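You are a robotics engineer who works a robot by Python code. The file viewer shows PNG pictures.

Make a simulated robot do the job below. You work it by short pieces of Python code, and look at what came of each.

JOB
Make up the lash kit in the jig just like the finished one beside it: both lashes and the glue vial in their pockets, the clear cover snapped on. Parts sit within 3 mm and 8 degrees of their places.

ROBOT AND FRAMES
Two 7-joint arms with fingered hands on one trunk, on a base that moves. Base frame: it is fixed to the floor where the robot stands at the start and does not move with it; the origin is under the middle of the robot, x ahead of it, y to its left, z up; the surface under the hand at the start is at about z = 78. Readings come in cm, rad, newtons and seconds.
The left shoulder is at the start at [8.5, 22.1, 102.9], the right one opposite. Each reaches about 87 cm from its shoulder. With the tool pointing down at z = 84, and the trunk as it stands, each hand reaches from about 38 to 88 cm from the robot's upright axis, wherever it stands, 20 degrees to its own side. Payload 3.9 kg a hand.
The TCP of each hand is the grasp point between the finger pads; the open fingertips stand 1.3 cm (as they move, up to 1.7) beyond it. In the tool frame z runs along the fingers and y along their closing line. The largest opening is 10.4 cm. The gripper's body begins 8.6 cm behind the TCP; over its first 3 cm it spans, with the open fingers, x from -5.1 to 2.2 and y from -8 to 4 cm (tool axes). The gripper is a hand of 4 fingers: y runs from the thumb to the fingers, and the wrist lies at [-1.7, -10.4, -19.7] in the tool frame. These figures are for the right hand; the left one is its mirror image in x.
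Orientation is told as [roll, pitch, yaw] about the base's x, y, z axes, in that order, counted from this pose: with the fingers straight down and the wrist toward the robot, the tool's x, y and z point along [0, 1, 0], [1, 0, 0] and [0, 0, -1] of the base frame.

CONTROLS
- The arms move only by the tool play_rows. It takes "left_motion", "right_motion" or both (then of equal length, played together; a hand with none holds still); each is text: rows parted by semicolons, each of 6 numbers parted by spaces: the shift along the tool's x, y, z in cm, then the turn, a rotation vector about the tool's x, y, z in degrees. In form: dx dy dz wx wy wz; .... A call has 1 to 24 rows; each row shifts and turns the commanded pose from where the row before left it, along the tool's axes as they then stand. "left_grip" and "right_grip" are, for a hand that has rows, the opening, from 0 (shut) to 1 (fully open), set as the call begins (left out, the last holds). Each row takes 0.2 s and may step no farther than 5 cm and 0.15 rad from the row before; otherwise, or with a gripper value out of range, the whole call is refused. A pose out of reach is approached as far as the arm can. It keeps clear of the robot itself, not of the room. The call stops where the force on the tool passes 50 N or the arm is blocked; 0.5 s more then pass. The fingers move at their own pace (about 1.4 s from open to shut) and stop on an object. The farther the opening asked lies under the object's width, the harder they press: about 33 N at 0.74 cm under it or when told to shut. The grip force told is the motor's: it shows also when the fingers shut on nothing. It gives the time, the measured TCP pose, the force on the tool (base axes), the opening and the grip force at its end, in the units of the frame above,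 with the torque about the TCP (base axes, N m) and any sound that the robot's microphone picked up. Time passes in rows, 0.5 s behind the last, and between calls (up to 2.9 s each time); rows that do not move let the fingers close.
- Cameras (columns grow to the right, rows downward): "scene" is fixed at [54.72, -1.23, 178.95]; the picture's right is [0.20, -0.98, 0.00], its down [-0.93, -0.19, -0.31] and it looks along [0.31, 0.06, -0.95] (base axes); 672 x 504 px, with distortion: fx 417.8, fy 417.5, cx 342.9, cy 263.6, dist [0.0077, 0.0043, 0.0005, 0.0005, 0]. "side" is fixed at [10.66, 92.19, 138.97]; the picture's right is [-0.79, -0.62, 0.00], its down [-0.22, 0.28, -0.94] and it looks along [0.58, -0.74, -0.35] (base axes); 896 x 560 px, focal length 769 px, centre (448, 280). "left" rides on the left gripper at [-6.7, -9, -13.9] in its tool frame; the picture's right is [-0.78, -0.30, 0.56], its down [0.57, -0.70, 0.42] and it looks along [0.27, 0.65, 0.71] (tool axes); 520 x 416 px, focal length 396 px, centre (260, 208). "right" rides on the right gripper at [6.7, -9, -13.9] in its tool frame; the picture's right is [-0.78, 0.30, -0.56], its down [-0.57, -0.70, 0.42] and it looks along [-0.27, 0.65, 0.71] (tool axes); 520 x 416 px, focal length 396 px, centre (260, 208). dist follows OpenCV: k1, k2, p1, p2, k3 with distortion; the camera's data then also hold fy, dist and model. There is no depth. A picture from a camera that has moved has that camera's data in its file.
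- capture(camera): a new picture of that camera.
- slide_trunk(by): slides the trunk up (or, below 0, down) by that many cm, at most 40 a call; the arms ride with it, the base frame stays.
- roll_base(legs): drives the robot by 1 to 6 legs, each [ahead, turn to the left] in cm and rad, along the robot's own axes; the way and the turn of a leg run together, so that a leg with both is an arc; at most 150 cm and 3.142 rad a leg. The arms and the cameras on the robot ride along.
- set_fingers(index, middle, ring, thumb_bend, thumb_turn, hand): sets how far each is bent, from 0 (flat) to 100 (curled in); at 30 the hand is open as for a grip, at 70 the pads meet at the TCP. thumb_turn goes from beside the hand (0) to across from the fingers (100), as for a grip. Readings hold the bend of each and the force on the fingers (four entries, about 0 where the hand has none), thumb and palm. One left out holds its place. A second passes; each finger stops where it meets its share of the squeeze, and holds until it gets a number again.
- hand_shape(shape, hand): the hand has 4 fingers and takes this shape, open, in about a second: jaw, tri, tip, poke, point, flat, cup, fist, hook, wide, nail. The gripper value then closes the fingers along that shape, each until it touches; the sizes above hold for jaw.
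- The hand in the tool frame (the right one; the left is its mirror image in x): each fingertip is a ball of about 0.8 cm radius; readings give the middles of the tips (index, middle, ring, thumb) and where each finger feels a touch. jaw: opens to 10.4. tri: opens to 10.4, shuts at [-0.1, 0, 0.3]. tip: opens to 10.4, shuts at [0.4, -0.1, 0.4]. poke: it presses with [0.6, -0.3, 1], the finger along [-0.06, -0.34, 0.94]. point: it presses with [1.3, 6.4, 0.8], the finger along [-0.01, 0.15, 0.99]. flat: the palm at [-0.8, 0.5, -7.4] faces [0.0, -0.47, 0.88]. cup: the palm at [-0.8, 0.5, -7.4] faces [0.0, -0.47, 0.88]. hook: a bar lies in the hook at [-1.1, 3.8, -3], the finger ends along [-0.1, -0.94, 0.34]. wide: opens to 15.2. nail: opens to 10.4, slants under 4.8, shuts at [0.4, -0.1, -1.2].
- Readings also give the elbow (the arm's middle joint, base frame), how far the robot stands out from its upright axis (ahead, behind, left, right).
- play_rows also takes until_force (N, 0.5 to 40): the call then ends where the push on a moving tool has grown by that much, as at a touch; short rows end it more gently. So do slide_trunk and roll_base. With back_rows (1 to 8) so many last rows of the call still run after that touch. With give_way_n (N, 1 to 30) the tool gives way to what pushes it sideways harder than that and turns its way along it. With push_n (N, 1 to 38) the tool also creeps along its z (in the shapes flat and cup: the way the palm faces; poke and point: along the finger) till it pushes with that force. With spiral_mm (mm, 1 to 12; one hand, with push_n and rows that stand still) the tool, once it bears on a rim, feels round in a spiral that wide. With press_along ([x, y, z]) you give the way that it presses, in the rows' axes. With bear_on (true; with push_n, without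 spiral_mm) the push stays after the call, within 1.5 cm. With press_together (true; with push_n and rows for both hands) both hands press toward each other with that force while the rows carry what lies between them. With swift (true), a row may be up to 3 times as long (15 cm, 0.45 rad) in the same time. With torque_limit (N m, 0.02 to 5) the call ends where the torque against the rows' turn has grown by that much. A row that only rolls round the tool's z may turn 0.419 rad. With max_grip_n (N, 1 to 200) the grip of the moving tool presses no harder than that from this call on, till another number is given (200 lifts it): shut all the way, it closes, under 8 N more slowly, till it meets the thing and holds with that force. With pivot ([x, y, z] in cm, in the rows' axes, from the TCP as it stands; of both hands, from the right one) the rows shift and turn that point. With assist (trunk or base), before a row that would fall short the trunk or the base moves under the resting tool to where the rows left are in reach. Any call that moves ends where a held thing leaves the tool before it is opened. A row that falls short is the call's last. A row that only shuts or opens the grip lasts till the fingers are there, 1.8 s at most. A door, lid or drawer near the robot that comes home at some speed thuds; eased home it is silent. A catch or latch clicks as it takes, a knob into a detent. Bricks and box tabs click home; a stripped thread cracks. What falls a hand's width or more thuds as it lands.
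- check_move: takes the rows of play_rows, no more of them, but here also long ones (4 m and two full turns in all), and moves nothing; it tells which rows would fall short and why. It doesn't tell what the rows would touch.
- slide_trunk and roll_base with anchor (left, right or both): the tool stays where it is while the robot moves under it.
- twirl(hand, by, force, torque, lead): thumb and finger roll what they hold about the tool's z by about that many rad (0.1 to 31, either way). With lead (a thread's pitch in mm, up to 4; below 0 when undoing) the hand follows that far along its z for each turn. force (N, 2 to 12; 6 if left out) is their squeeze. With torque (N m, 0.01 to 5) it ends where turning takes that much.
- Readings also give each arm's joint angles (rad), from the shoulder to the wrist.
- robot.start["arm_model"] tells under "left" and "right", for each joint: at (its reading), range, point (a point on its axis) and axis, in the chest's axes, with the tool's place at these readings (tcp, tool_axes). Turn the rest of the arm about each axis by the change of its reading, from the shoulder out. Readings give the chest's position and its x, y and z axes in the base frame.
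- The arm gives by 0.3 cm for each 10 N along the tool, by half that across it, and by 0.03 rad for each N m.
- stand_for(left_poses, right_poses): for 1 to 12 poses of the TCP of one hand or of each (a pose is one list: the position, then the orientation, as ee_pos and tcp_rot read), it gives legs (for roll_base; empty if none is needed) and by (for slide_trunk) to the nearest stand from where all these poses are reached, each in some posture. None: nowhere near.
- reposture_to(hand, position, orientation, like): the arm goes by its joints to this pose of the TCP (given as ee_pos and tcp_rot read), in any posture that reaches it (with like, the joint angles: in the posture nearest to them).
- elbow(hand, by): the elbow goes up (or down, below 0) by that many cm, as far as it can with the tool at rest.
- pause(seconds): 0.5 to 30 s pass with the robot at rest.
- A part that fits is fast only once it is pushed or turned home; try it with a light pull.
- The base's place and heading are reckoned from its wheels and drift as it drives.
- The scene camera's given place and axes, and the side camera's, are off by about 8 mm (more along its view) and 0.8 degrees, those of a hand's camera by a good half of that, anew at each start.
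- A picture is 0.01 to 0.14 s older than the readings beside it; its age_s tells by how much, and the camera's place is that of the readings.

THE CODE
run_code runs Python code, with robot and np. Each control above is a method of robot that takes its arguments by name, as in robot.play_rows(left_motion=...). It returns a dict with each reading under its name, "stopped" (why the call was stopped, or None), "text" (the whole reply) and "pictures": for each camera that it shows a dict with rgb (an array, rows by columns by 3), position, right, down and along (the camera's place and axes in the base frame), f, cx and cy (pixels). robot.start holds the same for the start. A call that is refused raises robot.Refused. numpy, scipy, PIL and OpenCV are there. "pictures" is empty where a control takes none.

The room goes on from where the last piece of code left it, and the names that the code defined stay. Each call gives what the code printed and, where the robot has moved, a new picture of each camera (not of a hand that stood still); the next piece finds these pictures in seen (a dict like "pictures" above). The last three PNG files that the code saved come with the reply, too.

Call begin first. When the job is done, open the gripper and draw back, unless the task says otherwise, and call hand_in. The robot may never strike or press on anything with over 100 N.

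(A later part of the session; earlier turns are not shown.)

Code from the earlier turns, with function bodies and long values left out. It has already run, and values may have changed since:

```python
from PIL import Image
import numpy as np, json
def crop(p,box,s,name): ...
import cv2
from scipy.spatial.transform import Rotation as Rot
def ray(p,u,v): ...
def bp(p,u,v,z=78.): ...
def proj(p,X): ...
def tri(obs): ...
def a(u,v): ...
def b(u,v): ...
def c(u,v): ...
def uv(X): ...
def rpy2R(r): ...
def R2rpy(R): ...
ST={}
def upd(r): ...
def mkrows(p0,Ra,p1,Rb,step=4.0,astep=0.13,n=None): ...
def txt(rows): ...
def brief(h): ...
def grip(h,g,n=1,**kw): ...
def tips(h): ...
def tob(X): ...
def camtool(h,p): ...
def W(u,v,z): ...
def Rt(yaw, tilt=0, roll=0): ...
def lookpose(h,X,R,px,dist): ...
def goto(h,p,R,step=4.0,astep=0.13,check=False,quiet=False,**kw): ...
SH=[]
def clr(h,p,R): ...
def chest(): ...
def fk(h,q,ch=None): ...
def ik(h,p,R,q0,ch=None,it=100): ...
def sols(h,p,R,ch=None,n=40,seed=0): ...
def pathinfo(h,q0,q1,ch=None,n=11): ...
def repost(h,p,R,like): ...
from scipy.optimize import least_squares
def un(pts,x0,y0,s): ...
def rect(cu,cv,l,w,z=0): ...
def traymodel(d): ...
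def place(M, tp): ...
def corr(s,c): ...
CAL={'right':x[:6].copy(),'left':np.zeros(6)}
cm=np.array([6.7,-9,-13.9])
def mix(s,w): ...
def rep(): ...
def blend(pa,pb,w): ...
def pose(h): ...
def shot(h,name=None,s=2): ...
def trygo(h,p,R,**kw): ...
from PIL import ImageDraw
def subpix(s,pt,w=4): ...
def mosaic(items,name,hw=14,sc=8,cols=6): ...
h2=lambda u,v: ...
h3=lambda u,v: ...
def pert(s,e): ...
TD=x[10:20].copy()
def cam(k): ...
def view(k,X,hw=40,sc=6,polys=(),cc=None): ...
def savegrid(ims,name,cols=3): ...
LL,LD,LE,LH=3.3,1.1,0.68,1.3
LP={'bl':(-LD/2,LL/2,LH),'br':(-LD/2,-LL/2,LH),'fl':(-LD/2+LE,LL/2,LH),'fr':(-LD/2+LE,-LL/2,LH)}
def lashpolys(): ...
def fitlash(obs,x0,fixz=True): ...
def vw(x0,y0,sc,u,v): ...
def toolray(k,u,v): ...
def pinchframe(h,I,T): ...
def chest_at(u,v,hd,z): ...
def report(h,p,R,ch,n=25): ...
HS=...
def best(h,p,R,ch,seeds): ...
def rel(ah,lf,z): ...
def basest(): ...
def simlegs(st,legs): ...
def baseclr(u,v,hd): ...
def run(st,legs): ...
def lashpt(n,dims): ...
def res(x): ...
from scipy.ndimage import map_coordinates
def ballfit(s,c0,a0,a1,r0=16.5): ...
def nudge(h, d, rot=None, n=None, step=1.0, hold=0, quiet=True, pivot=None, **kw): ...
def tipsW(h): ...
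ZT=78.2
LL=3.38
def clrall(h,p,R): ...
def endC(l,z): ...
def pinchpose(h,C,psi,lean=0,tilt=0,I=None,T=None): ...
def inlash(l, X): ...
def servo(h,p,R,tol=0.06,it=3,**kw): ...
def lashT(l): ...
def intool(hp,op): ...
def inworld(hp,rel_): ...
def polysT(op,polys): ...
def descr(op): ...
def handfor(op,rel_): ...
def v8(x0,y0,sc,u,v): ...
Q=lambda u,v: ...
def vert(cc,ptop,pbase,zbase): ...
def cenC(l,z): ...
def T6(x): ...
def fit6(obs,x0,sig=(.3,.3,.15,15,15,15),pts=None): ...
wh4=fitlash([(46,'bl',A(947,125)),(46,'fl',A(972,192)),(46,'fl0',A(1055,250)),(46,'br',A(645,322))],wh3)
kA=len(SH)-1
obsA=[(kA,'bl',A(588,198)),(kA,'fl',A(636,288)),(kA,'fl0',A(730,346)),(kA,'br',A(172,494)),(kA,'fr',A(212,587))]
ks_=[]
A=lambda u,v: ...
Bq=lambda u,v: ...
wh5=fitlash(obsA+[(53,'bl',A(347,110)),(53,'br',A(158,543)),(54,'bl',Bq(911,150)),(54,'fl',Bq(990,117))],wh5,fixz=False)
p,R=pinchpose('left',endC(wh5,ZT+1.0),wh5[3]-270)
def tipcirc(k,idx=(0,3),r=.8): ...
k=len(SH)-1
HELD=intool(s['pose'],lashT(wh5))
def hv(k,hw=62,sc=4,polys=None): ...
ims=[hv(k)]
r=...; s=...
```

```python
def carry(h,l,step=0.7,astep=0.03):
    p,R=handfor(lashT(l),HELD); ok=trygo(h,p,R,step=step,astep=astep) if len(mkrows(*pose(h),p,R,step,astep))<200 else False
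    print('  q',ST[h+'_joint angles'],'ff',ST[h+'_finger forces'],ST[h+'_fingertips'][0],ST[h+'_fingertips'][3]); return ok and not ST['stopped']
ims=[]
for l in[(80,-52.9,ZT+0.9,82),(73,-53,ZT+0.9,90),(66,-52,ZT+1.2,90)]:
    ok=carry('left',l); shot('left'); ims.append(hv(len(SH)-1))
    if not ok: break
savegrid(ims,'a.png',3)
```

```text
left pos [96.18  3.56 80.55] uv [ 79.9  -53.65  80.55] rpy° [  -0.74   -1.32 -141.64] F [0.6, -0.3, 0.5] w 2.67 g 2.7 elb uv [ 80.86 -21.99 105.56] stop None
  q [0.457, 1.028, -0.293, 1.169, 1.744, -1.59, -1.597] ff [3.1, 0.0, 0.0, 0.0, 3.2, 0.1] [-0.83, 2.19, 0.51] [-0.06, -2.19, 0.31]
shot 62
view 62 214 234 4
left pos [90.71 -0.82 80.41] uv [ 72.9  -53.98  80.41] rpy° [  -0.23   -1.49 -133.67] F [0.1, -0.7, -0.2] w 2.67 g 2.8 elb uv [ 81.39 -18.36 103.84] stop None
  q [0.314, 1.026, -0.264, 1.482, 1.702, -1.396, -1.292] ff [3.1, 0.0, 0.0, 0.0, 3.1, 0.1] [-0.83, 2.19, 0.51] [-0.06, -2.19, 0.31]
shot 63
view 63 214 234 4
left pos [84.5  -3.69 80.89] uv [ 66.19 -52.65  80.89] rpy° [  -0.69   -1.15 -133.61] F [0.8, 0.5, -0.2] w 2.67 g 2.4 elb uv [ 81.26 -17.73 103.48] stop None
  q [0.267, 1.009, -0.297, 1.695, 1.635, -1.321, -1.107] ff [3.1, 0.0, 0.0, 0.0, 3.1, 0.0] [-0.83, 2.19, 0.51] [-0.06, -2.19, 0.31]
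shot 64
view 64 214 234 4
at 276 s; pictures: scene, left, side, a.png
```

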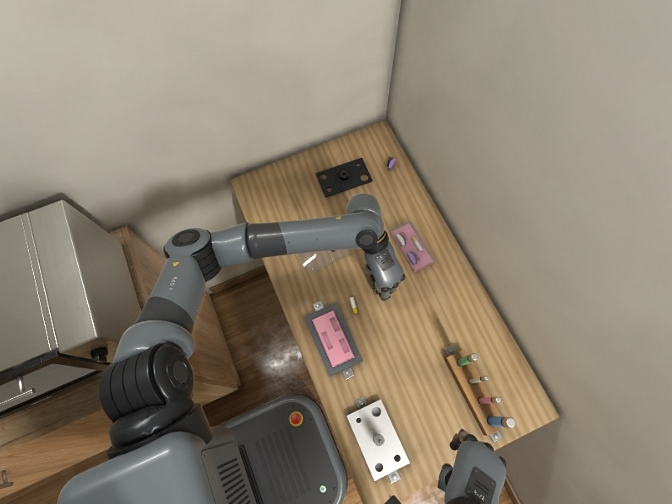

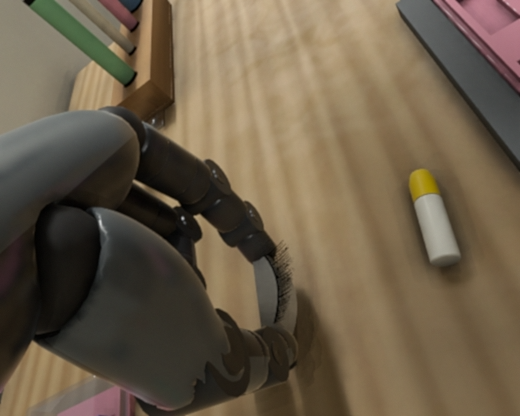

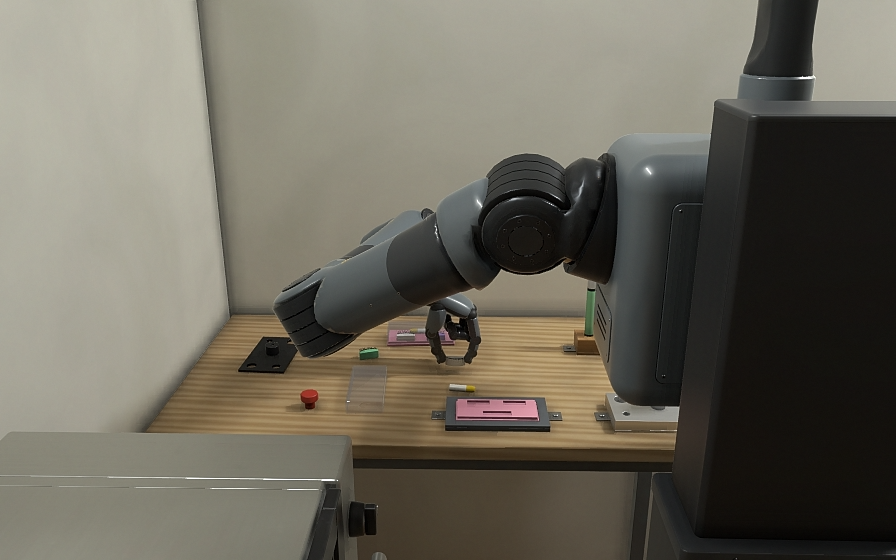

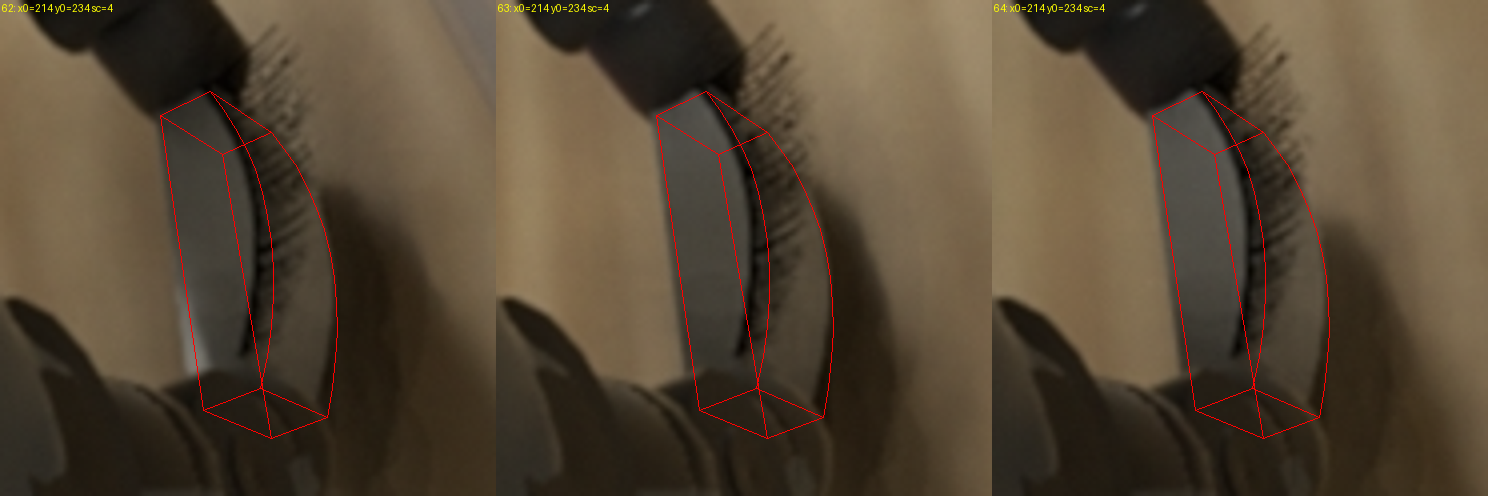

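```python
ks_=[]
for l in[(63,-50,ZT+4,90),(58,-45,ZT+4.5,90)]:
    ok=carry('left',l); shot('left'); ks_.append(len(SH)-1)
    if not ok: break
def spheres(h,p,R):
    m=np.array([-1 if h=='left' else 1,1,1]); return np.array([p+R@(np.array(s[:3])*m) for s in HS]),np.array([s[3] for s in HS])
OBST=[(34.9,-36.6,88.2,1.5),(41.8,-61.6,92.5,1.2),(37,-61.6,92.5,1.2),(32,-61.6,92.5,1.2),(27,-61.6,92.5,1.3)]
def gap(pr,Rr,pl=None):
    a_,ra=spheres('right',pr,Rr); b_,rb=spheres('left',*(pl or pose('left')))
    g=(np.linalg.norm(a_[:,None]-b_[None],axis=2)-ra[:,None]-rb[None]).min()
    A_=np.array([uv(x) for x in a_]); o=min((np.hypot(np.hypot(A_[:,0]-u,A_[:,1]-v),np.maximum(A_[:,2]-z,0))-ra-r_).min() for u,v,z,r_ in OBST)
    return 'hands %.1f obst %.1f low %.1f'%(g,o,(A_[:,2]-ra).min())
X=W(57.5,-41,81)
for yaw,tilt,px,d in[(-45,10,(110,170),30),(-60,15,(100,160),30),(-80,15,(110,150),30),(-30,15,(120,190),31),(-60,25,(110,180),32)]:
    R=Rt(yaw,tilt); p=lookpose('right',X,R,px,d); m,q=best('right',p,R,None,[ST['right_joint angles']]); print(yaw,tilt,uv(p),uv(p+R@cm),gap(p,R),m,q)
savegrid([SH[k]['rgb'] for k in ks_],'a.png',2)
```

```text
left pos [80.83 -4.01 83.72] uv [ 63.04 -50.75  83.72] rpy° [  -1.26   -1.2  -133.44] F [0.1, -0.4, -0.4] w 2.67 g 2.9 elb uv [ 82.06 -16.42 104.46] stop None
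  q [0.229, 1.058, -0.284, 1.862, 1.642, -1.299, -0.972] ff [3.0, 0.0, 0.0, 0.0, 3.1, 0.0] [-0.83, 2.19, 0.51] [-0.06, -2.19, 0.31]
shot 65
left pos [73.83 -2.97 83.87] uv [ 57.98 -45.8   83.87] rpy° [  -0.34   -1.2  -133.61] F [0.0, -0.4, -0.1] w 2.67 g 2.2 elb uv [ 83.14 -13.22 103.74] stop None
  q [0.082, 1.091, -0.274, 2.129, 1.548, -1.197, -0.817] ff [3.1, 0.0, 0.1, 0.0, 3.2, 0.0] [-0.83, 2.19, 0.51] [-0.06, -2.19, 0.31]
shot 66
-45 10 [ 44.3  -40.62  90.29] [ 41.07 -27.91 102.41] hands 6.2 obst 4.3 low 88.5 0.17038445755169507 [ 0.54  0.58 -1.17  2.34  0.17 -1.28  0.8 ]
-60 15 [ 43.65 -36.96  89.22] [ 43.3  -22.97 100.32] hands 8.4 obst 4.8 low 87.2 0.17021814129632507 [ 0.25  0.44 -1.27  2.34 -0.35 -1.4   0.91]
-80 15 [ 45.88 -31.83  88.48] [ 50.34 -18.56  99.58] hands 10.6 obst 6.7 low 86.5 0.17072300895135384 [ 0.38  0.23 -1.56  2.19 -0.56 -1.84  1.34]
-30 15 [ 44.39 -42.38  90.71] [ 37.1  -30.43 101.81] hands 5.7 obst 4.5 low 88.7 0.19142299465443413 [ 0.46  0.63 -1.02  2.32  0.42 -1.04  0.42]
-60 25 [ 43.34 -34.05  89.05] [ 42.13 -18.55  97.84] hands 10.7 obst 5.4 low 86.5 0.18402383047230897 [-0.3   0.32 -1.21  2.33 -0.76 -0.99  0.64]
at 281 s; pictures: scene, left, side, a.png
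```

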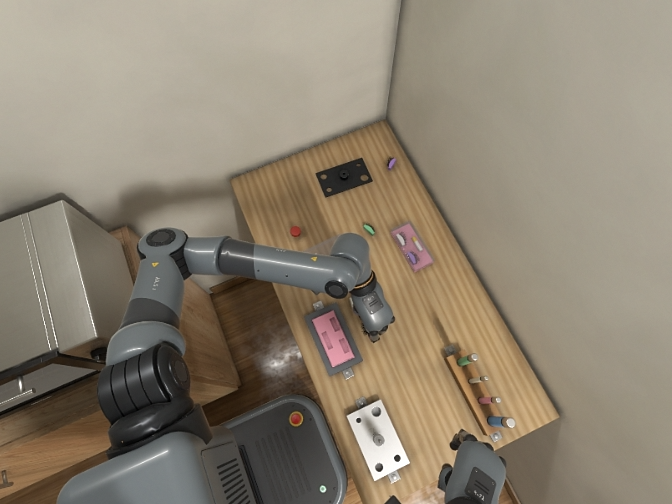

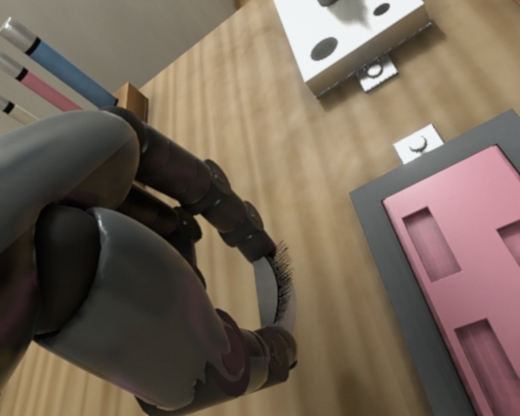

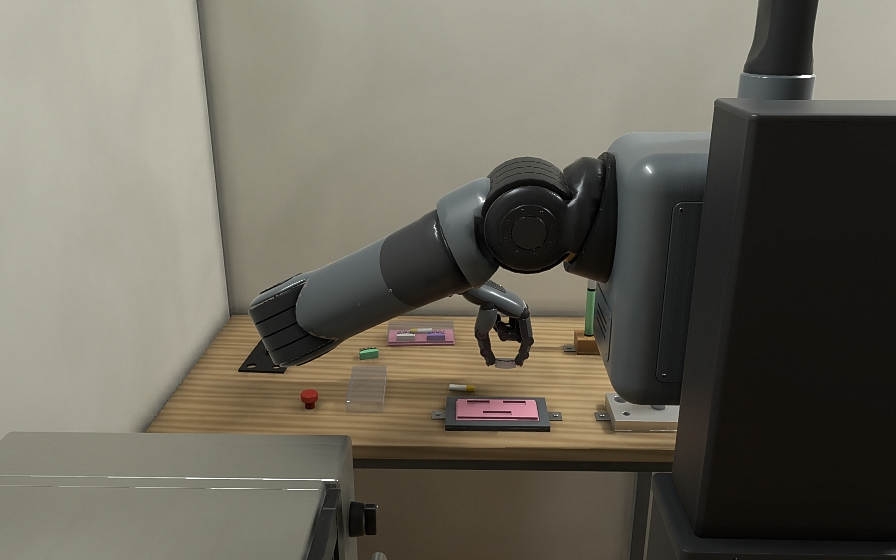

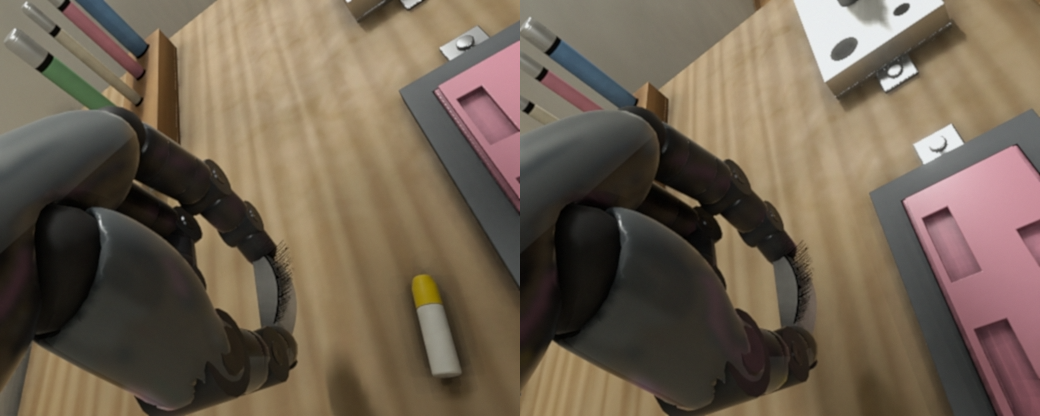

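```python
R=Rt(-60,15); p=lookpose('right',W(58,-41.5,81),R,(100,160),30); print(uv(p),gap(p,R))
if trygo('right',p+[0,0,10],R) and trygo('right',p,R):
    print(ST['right_joint angles']); shot('right','a.png',2); kR=len(SH)-1
shot('left'); kL=len(SH)-1; tips('left')
op=inworld(SH[kL]['pose'],HELD)
savegrid([view(kR,op[0]+[0,0,.7],50,7,polysT(op,lashpolys())),view(kL,op[0]+[0,0,.7],50,7,polysT(op,lashpolys()))],'b.png',2)
TP2=np.array([58.41+0.84-0.72*np.pi/180*21,-37+0.33-0.72*np.pi/180*39.6,79.7,1.0]); print(TP2)
def traypolys(tp):
    M=place(traymodel(TD),tp); return [np.vstack([M[i:i+4],M[i:i+1]]) for i in(0,4,8,12)]
def over(k,box,sc,polys):
    s=cam(k); im=Image.fromarray(np.asarray(s['rgb']).astype(np.uint8)).crop(box); im=im.resize((im.width*sc,im.height*sc),Image.BICUBIC); d=ImageDraw.Draw(im)
    for P_ in polys:
        q=(proj(s,P_)-box[:2]+.5)*sc
        if len(q)==1: d.ellipse((q[0,0]-2,q[0,1]-2,q[0,0]+2,q[0,1]+2),fill=(0,255,255))
        else: d.line([tuple(a_) for a_ in q],fill=(0,255,255),width=1)
    return np.array(im)
Image.fromarray(over(kL,(370,130,520,416),4,traypolys(TP2))).save('c.png')
```

```text
[ 44.15 -37.46  89.22] hands 7.7 obst 5.0 low 87.2
right pos [57.62 -4.34 99.12] uv [ 44.06 -37.38  99.12] rpy° [ -0.11 -15.24 -24.12] F [-0.7, -0.5, -0.3] w 2.02 g 0.2 elb uv [ 10.27 -21.18  91.47] stop None
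right pos [57.68 -4.43 89.28] uv [ 44.06 -37.49  89.28] rpy° [  0.4  -14.78 -23.66] F [-0.3, -0.2, 0.3] w 2.02 g 0.1 elb uv [  4.82 -16.96  90.75] stop None
[0.232, 0.401, -1.248, 2.323, -0.339, -1.395, 0.867]
shot 67
shot 68
left tip w 2.67 bend [59.0, 96.0, 98.0, 60.0, 100.0] tips [[-0.83, 2.19, 0.51], [1.03, -0.35, -5.09], [2.98, -0.72, -5.83], [-0.06, -2.19, 0.31]] ff [3.1, 0.0, 0.0, 0.0, 3.2, 0.0] g 2.7
view 67 102 86 7
view 68 226 246 7
[ 58.99 -37.17  79.7    1.  ]
at 285 s; pictures: scene, right, side, a.png, b.png, c.png
```

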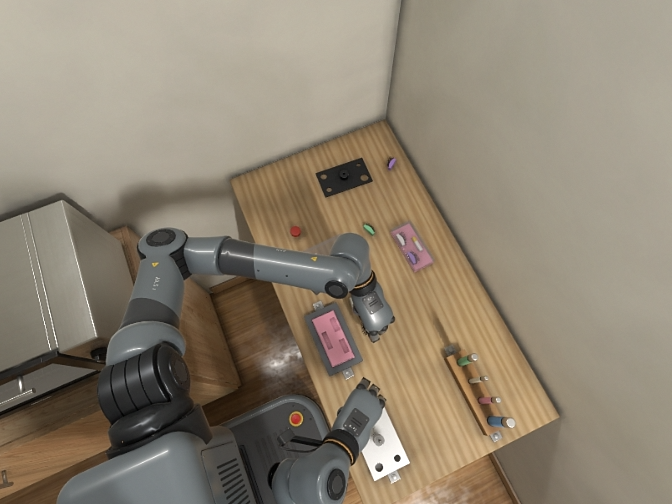

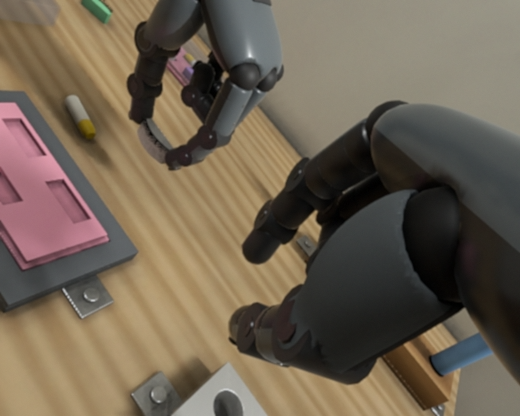

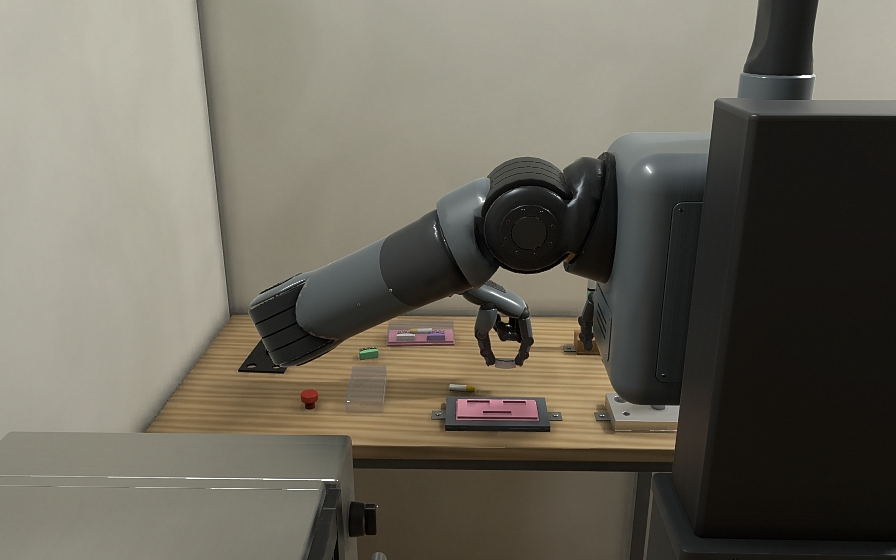

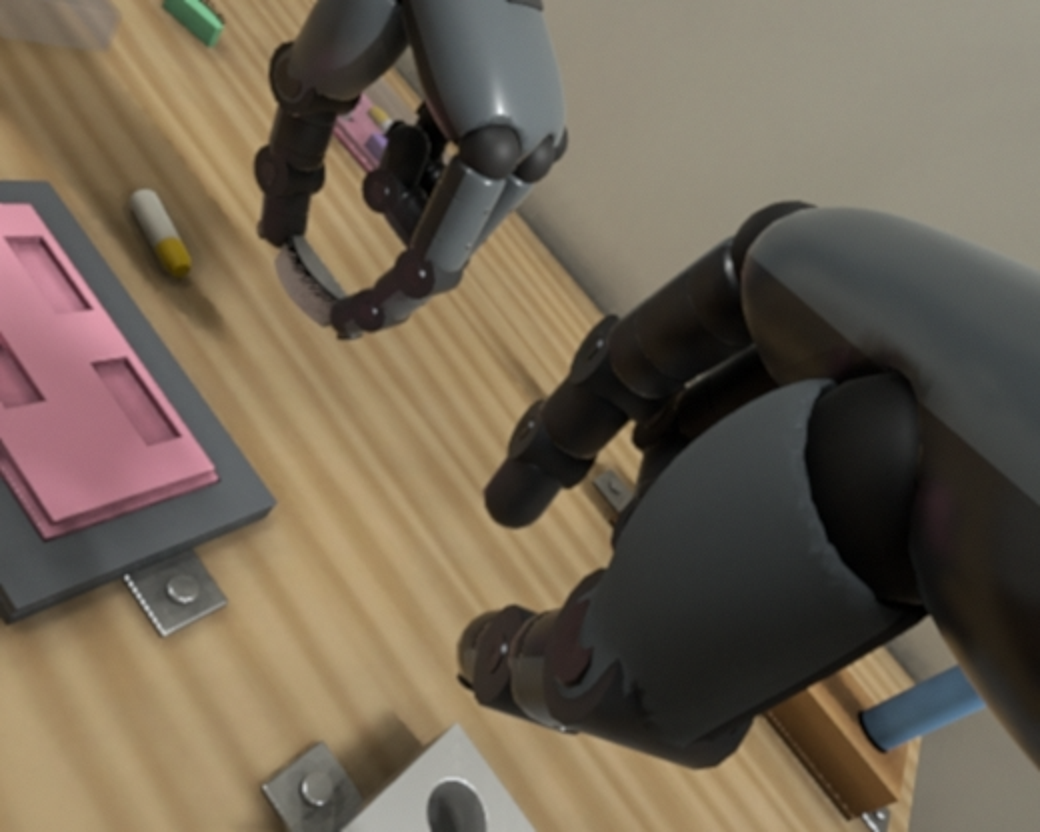

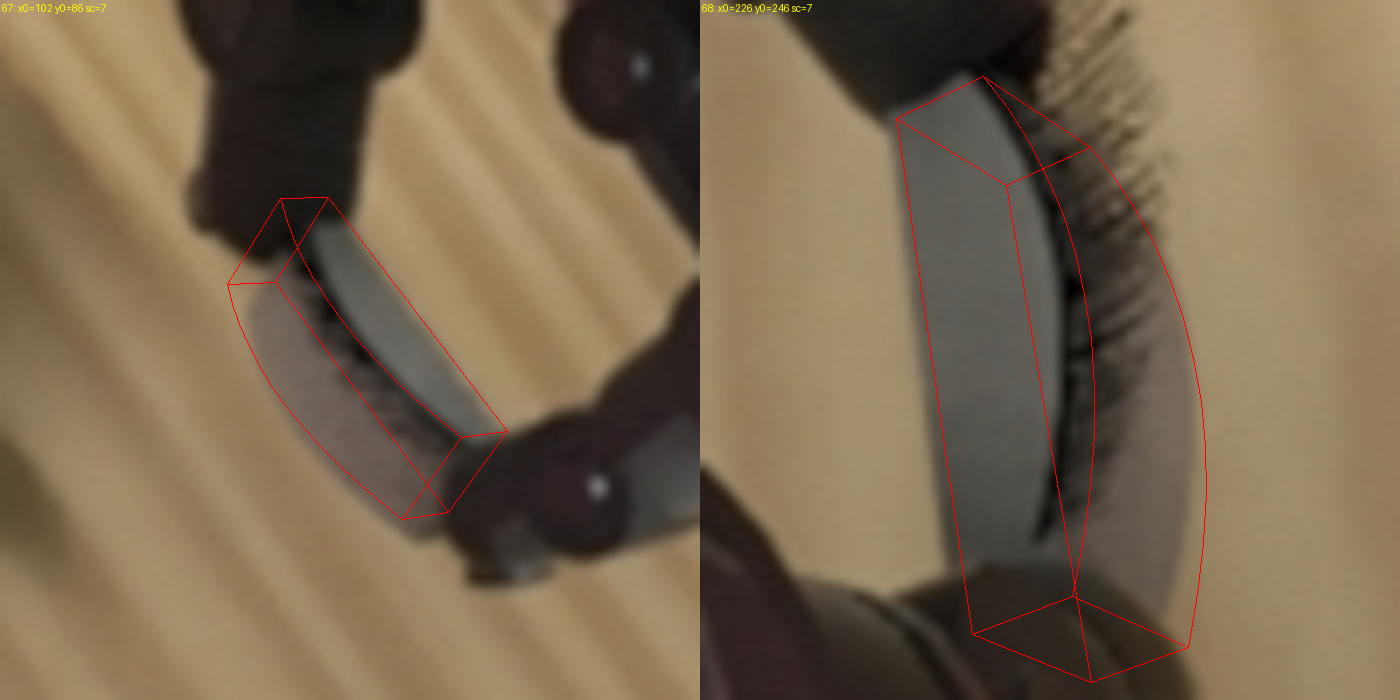

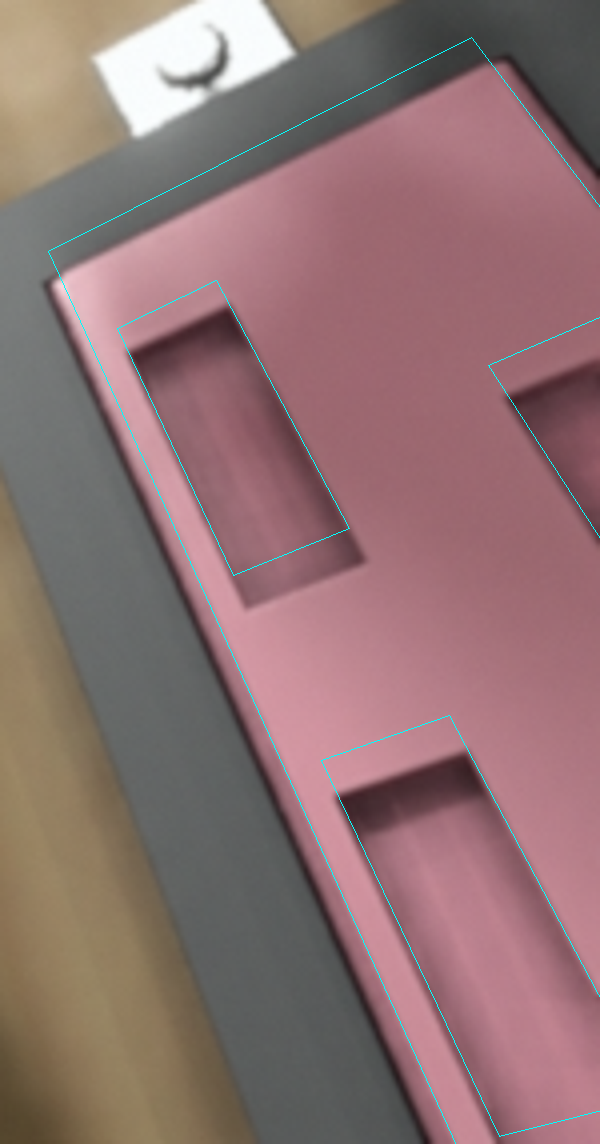

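```python
def edgepts(s,polys,rng=4,step=4,trim=.12,maskfn=None):
    # returns list of (poly index, seg index, t, found pixel, strength)
    img=cv2.GaussianBlur(np.asarray(s['rgb']).astype(np.float32),(0,0),0.6); out=[]
    for pi,P_ in enumerate(polys):
        q=proj(s,P_)
        for j in range(len(q)-1):
            d=q[j+1]-q[j]; L=np.linalg.norm(d); 
            if L<2: continue
            nrm=np.array([-d[1],d[0]])/L
            for t in np.linspace(trim,1-trim,max(2,int(L/step))):
                c_=q[j]+t*d
                if not(rng+2<c_[0]<img.shape[1]-rng-3 and rng+2<c_[1]<img.shape[0]-rng-3): continue
                if maskfn is not None and not maskfn(c_): continue
                rr=np.arange(-rng,rng+.01,.2); v=0
                for o in(-1,0,1):
                    pts=c_+o*d/L+rr[:,None]*nrm
                    v=v+np.stack([map_coordinates(img[...,ch],[pts[:,1],pts[:,0]],order=3,prefilter=False) for ch in range(3)],1)/3
                g=np.linalg.norm(np.gradient(v,axis=0),axis=1)/.2; i=g.argmax()
                if 0<i<len(rr)-1: out.append((pi,j,c_+rr[i]*nrm,g[i]))
    return out
def edgeres(s,polys,E):
    Qs=[proj(s,P_) for P_ in polys]; o=[]
    for pi,j,p_,g in E:
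        a_,b_=Qs[pi][j],Qs[pi][j+1]; d=b_-a_; o.append((d[0]*(p_[1]-a_[1])-d[1]*(p_[0]-a_[0]))/np.linalg.norm(d))
    return np.array(o)
def fittray(kk,tp,fixz=True,which=(0,1,2),masks=None,verbose=True):
    tp=np.array(tp,float); z0=tp[2]
    for rng in(4,2.5,2):
        Es={k:[e for e in edgepts(cam(k),[traypolys(tp)[i] for i in which],rng,maskfn=(masks or {}).get(k)) if e[3]>4] for k in kk}
        f=least_squares(lambda x:np.r_[np.concatenate([edgeres(cam(k),[traypolys(x)[i] for i in which],Es[k]) for k in kk]),(x[2]-z0)*(300 if fixz else .1)],tp,loss='soft_l1',f_scale=.4); tp=f.x
    if verbose: print('tray',kk,tp,'n',len(f.fun),'rms %.2f'%np.sqrt(np.mean(f.fun**2)))
    return tp
TP2[0]+=0.45
tL=fittray([kL],TP2); tR=fittray([kR],TP2); tb=fittray([kL,kR],TP2,False); fittray([kL],TP2,False); fittray([kR],TP2,False); fittray([65],TP2);fittray([32],TP2)
Image.fromarray(over(kL,(370,130,520,416),4,traypolys(tL))).save('a.png'); Image.fromarray(over(kR,(0,80,150,290),5,traypolys(tR))).save('b.png')
```

```text
tray [68] [ 59.37 -37.2   79.7    0.76] n 109 rms 0.70
tray [67] [ 19.68 -37.44  79.7    0.65] n 48 rms 0.30
tray [68, 67] [ 59.27 -37.2   79.42   0.55] n 178 rms 0.74
tray [68] [ 59.39 -37.19  79.74   0.76] n 108 rms 0.68
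tray [67] [ 59.68 -37.07  79.58   0.61] n 49 rms 0.27
tray [65] [ 59.33 -37.13  79.7    0.9 ] n 43 rms 0.56
tray [32] [ 59.21 -37.15  79.7    0.78] n 16 rms 0.13
at 285 s; pictures: a.png, b.png
```

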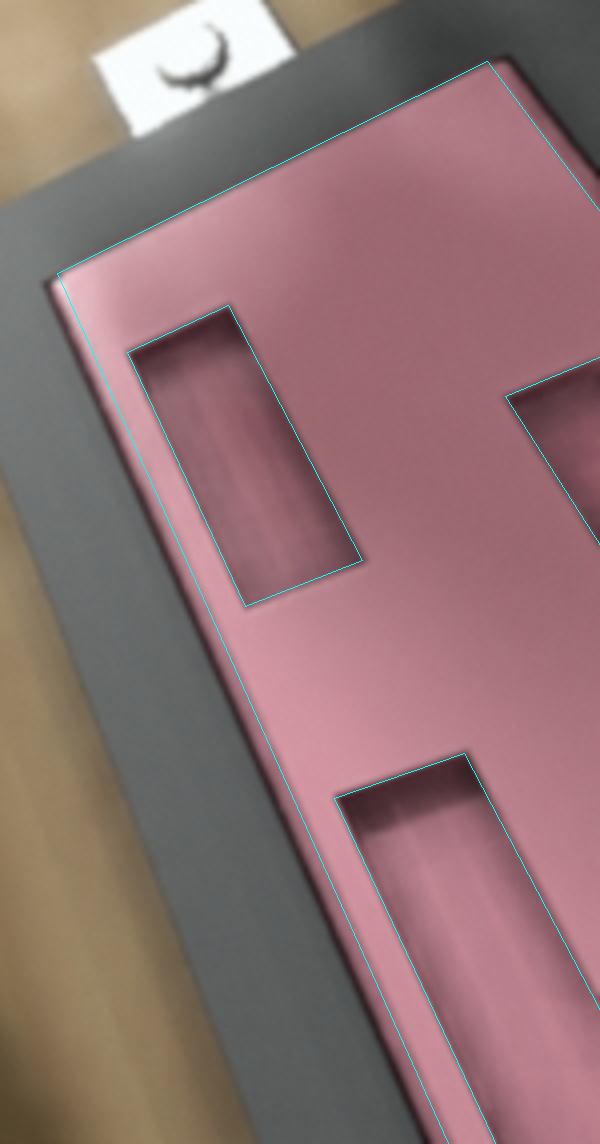

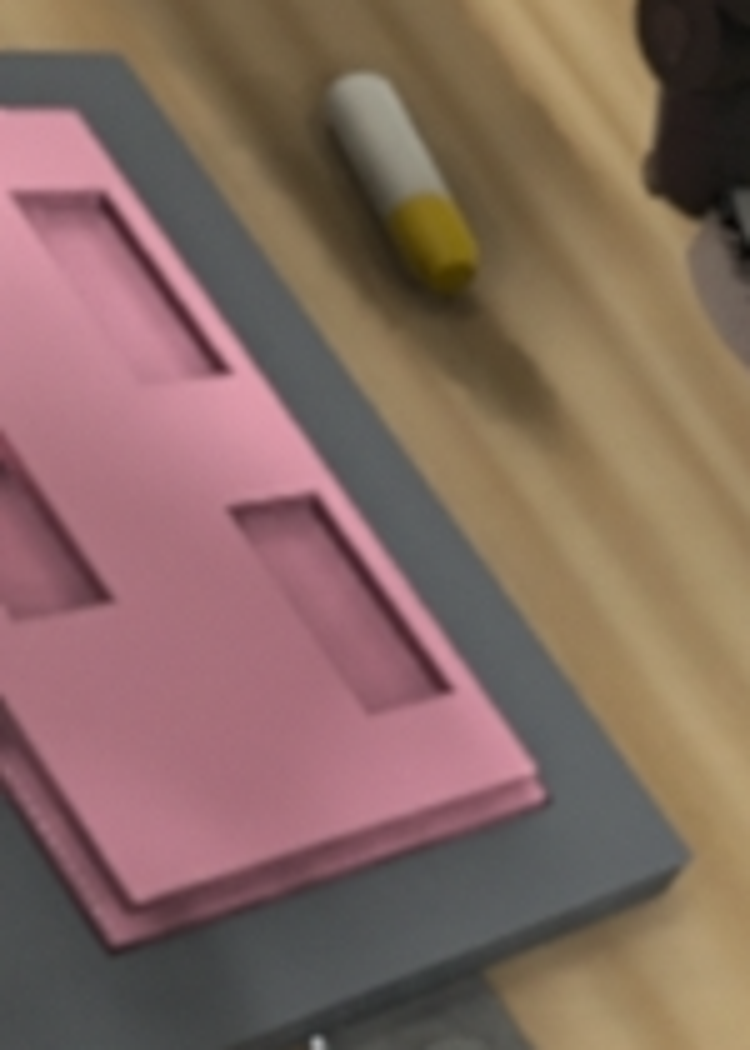

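```python
obR=un([(10,190),(108,191),(232,375),(140,385),(228,507),(318,492),(456,692),(369,715),(78,110),(536,770),(138,906)],0,80,5); idx=[0,1,2,3,4,5,6,7,13,14,15]
for z in(79.5,79.6,79.7):
    f=least_squares(lambda x:(proj(cam(kR),place(traymodel(TD)[idx],[x[0],x[1],z,x[2]]))-obR).ravel(),[59.3,-37.2,.7]); t0_=[f.x[0],f.x[1],z,f.x[2]]; print('R',t0_,np.sqrt(np.mean(f.fun**2)))
    fittray([kR],t0_); fittray([kL],[59.37+(z-79.7)*.4,-37.2,z,.7])
```

```text
R [np.float64(59.21776599150932), np.float64(-37.15359242806109), 79.5, np.float64(0.4995005565217961)] 0.3011463762919252
tray [67] [ 59.21 -37.14  79.5    0.58] n 71 rms 0.27
tray [68] [ 59.3  -37.21  79.5    0.66] n 109 rms 0.81
R [np.float64(59.153461169738435), np.float64(-37.087219142989234), 79.6, np.float64(0.4344480818590668)] 0.33119675433034973
tray [67] [ 59.14 -37.07  79.6    0.61] n 71 rms 0.30
tray [68] [ 59.33 -37.2   79.6    0.71] n 110 rms 0.75
R [np.float64(59.08920964013885), np.float64(-37.0209003979085), 79.7, np.float64(0.3691056952721515)] 0.4505460216653848
tray [67] [ 59.08 -36.99  79.7    0.61] n 70 rms 0.35
tray [68] [ 59.37 -37.2   79.7    0.75] n 109 rms 0.70
at 285 s; pictures: none, as the robot has not moved
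```

```python
TP2=np.array([59.26,-37.19,79.47,0.62])
tt=np.linspace(-1,1,25)
def curve(de,dm,z): return np.array([(-LD/2+de+(dm-de)*(1-a*a),a*LL/2,z) for a in tt])
CV={'tb':np.array([LP['bl'],LP['br']]),'bb':np.array([LP['bl0'],LP['br0']]),'band':curve(LE-.07,LD-.06,LH),'bf':curve(LE,LD+.04,0),'tl':np.array([LP['bl'],LP['fl']]),'tr':np.array([LP['br'],LP['fr']])}
def ptcurve(q,p_):
    a_=q[:-1];d=q[1:]-a_; t=np.clip(((p_-a_)*d).sum(1)/(d*d).sum(1),-.3,1.3); t[1:]=np.maximum(t[1:],0); t[:-1]=np.minimum(t[:-1],1)
    e=p_-(a_+t[:,None]*d); i=np.linalg.norm(e,axis=1).argmin(); return (d[i,0]*e[i,1]-d[i,1]*e[i,0])/np.linalg.norm(d[i])
def fitheld(obs,kref,held0,sig=(.2,.2,.2,6,6,6),LPx=None):
    # obs: (shot, name, pixel); names in CV are curves, in LP points. hand pose taken from shot kref
    op0=inworld(SH[kref]['pose'],held0)
    def mk(x): 
        Rr=op0[1]@Rot.from_rotvec(np.radians(x[3:])).as_matrix(); c_=np.array([0,0,.9]); return op0[0]+op0[1]@(x[:3]+c_)-Rr@c_,Rr
    def r(x):
        op=mk(x); o=[]
        for k,n,p_ in obs:
            if n in CV: o.append([ptcurve(proj(cam(k),op[0]+CV[n]@op[1].T),p_)/.8])
            else: o.append((proj(cam(k),op[0]+op[1]@np.array(LP[n]))[0]-p_)/.8)
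        return np.r_[np.concatenate(o),x/sig]
    f=least_squares(r,np.zeros(6)); print('delta',f.x,'sd',np.sqrt(np.diag(np.linalg.inv(f.jac.T@f.jac))),'res',f.fun[:-6]*.8); op=mk(f.x); print('pose',descr(op)); return intool(SH[kref]['pose'],op)
A=lambda u,v:v8(226,246,7,u-700,v); Bq=lambda u,v:v8(102,86,7,u,v)
oL=[(kL,'tb',A(*p_)) for p_ in[(893,135),(905,250),(925,400),(948,570)]]+[(kL,'bl',A(889,112)),(kL,'fl',A(972,70))]+[(kL,'bf',A(*p_)) for p_ in[(1160,260),(1185,370),(1194,460),(1187,540),(1170,620)]]+[(kL,'band',A(*p_)) for p_ in[(1020,165),(1053,250),(1061,350),(1052,450),(1036,535)]]
oR=[(kR,'tb',Bq(*p_)) for p_ in[(345,228),(400,305),(450,370),(492,425)]]+[(kR,'bf',Bq(*p_)) for p_ in[(250,315),(272,380),(310,440),(360,495)]]+[(kR,'fl0',Bq(418,543))]+[(kR,'band',Bq(*p_)) for p_ in[(315,240),(340,305),(385,365),(440,425)]]
fitheld(oL,kL,HELD); HELD0=HELD; HELD=fitheld(oL+oR,kL,HELD0)
op=inworld(SH[kL]['pose'],HELD)
savegrid([view(kR,op[0]+[0,0,.7],50,7,polysT(op,lashpolys())),view(kL,op[0]+[0,0,.7],50,7,polysT(op,lashpolys()))],'b.png',2)
print('tips in lash',(np.array(ST['left_fingertips'])[[0,3]]-HELD[0])@HELD[1])
```

```text
delta [-0.11  0.19 -0.03 -5.39 -1.6   1.93] sd [0.07 0.08 0.12 2.22 1.28 1.7 ] res [-0.24  0.01 -0.29 -0.66 -0.05  0.16  0.05 -0.25  0.1  -0.64  0.04  0.1  -0.04 -0.42  0.34  0.02 -0.35 -0.42]
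pose [ 57.89 -45.23  82.54  -5.44  -1.05  91.99]
delta [-0.19  0.23 -0.17 -1.58 -2.74 -0.4 ] sd [0.03 0.03 0.04 1.79 1.1  1.49] res [-0.2   0.07 -0.19 -0.54 -0.06 -0.26 -0.11 -0.24 -0.1  -0.53  0.16  0.18 -0.05  0.1   0.82  0.17 -0.6  -1.01 -0.99 -1.02 -0.64 -0.35 -0.51 -0.39 -0.39 -0.45 -0.62  0.38
 -0.19  0.14 -0.38 -0.34]
pose [ 57.79 -45.29  82.39  -1.62  -2.29  89.62]
view 67 103 89 7
view 68 225 244 7
tips in lash [[-0.06  2.14  1.15]
 [ 0.   -2.31  1.11]]
at 285 s; pictures: b.png
```

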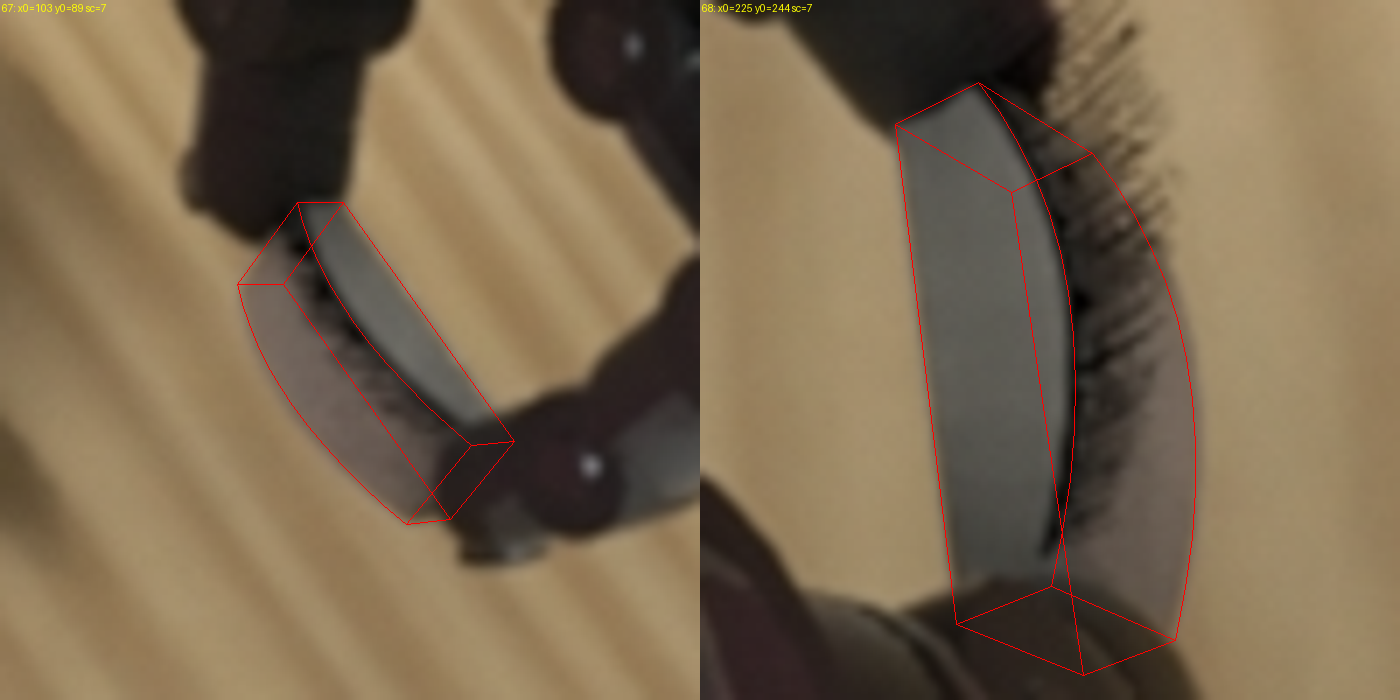

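```python
def balls(kpose,kcam,idx=(0,3),r=.8):
    s=SH[kpose]; pos,R=s['pose']; c_=cam(kcam); out=[]
    for i in idx:
        X=pos+R@np.array(s['tips'][i]); d=X-c_['position']; d/=np.linalg.norm(d); e1=np.cross(d,[0,0,1.]); e1/=np.linalg.norm(e1); e2=np.cross(d,e1)
        out.append(np.array([X+r*(np.cos(t)*e1+np.sin(t)*e2) for t in np.linspace(0,2*np.pi,25)])); out.append(X[None])
    return out
s=dict(SH[kR]); s['rgb']=(255*(np.asarray(s['rgb'])/255.)**0.55).astype(np.uint8)
savegrid([view(kR,op[0]+[0,0,.7],50,10,balls(kL,kR),cc=corr(s,CAL['right']))],'a.png',1)
for k in(kL,kR): print(uv(SH[k]['read'][0]),uv(SH[k]['fk'][0]),uv(SH[k]['campose'][0]))
d=np.array([SH[k]['pose'][1].T@(SH[k]['fk'][0]-(SH[k]['read'][0]+SH[k]['campose'][0])/2) for k in range(16,len(SH)) if SH[k]['h']=='left']); print('fk-read (tool)',d.mean(0),d.std(0))
```

```text
view 67 103 89 10
[ 57.99 -45.81  83.87] [ 57.94 -45.85  83.91] [ 57.84 -45.7   84.09]
[ 44.06 -37.49  89.32] [ 44.09 -37.54  89.26] [ 44.07 -37.55  89.32]
fk-read (tool) [ 0.01 -0.05  0.01] [0.07 0.07 0.08]
at 285 s; pictures: a.png
```

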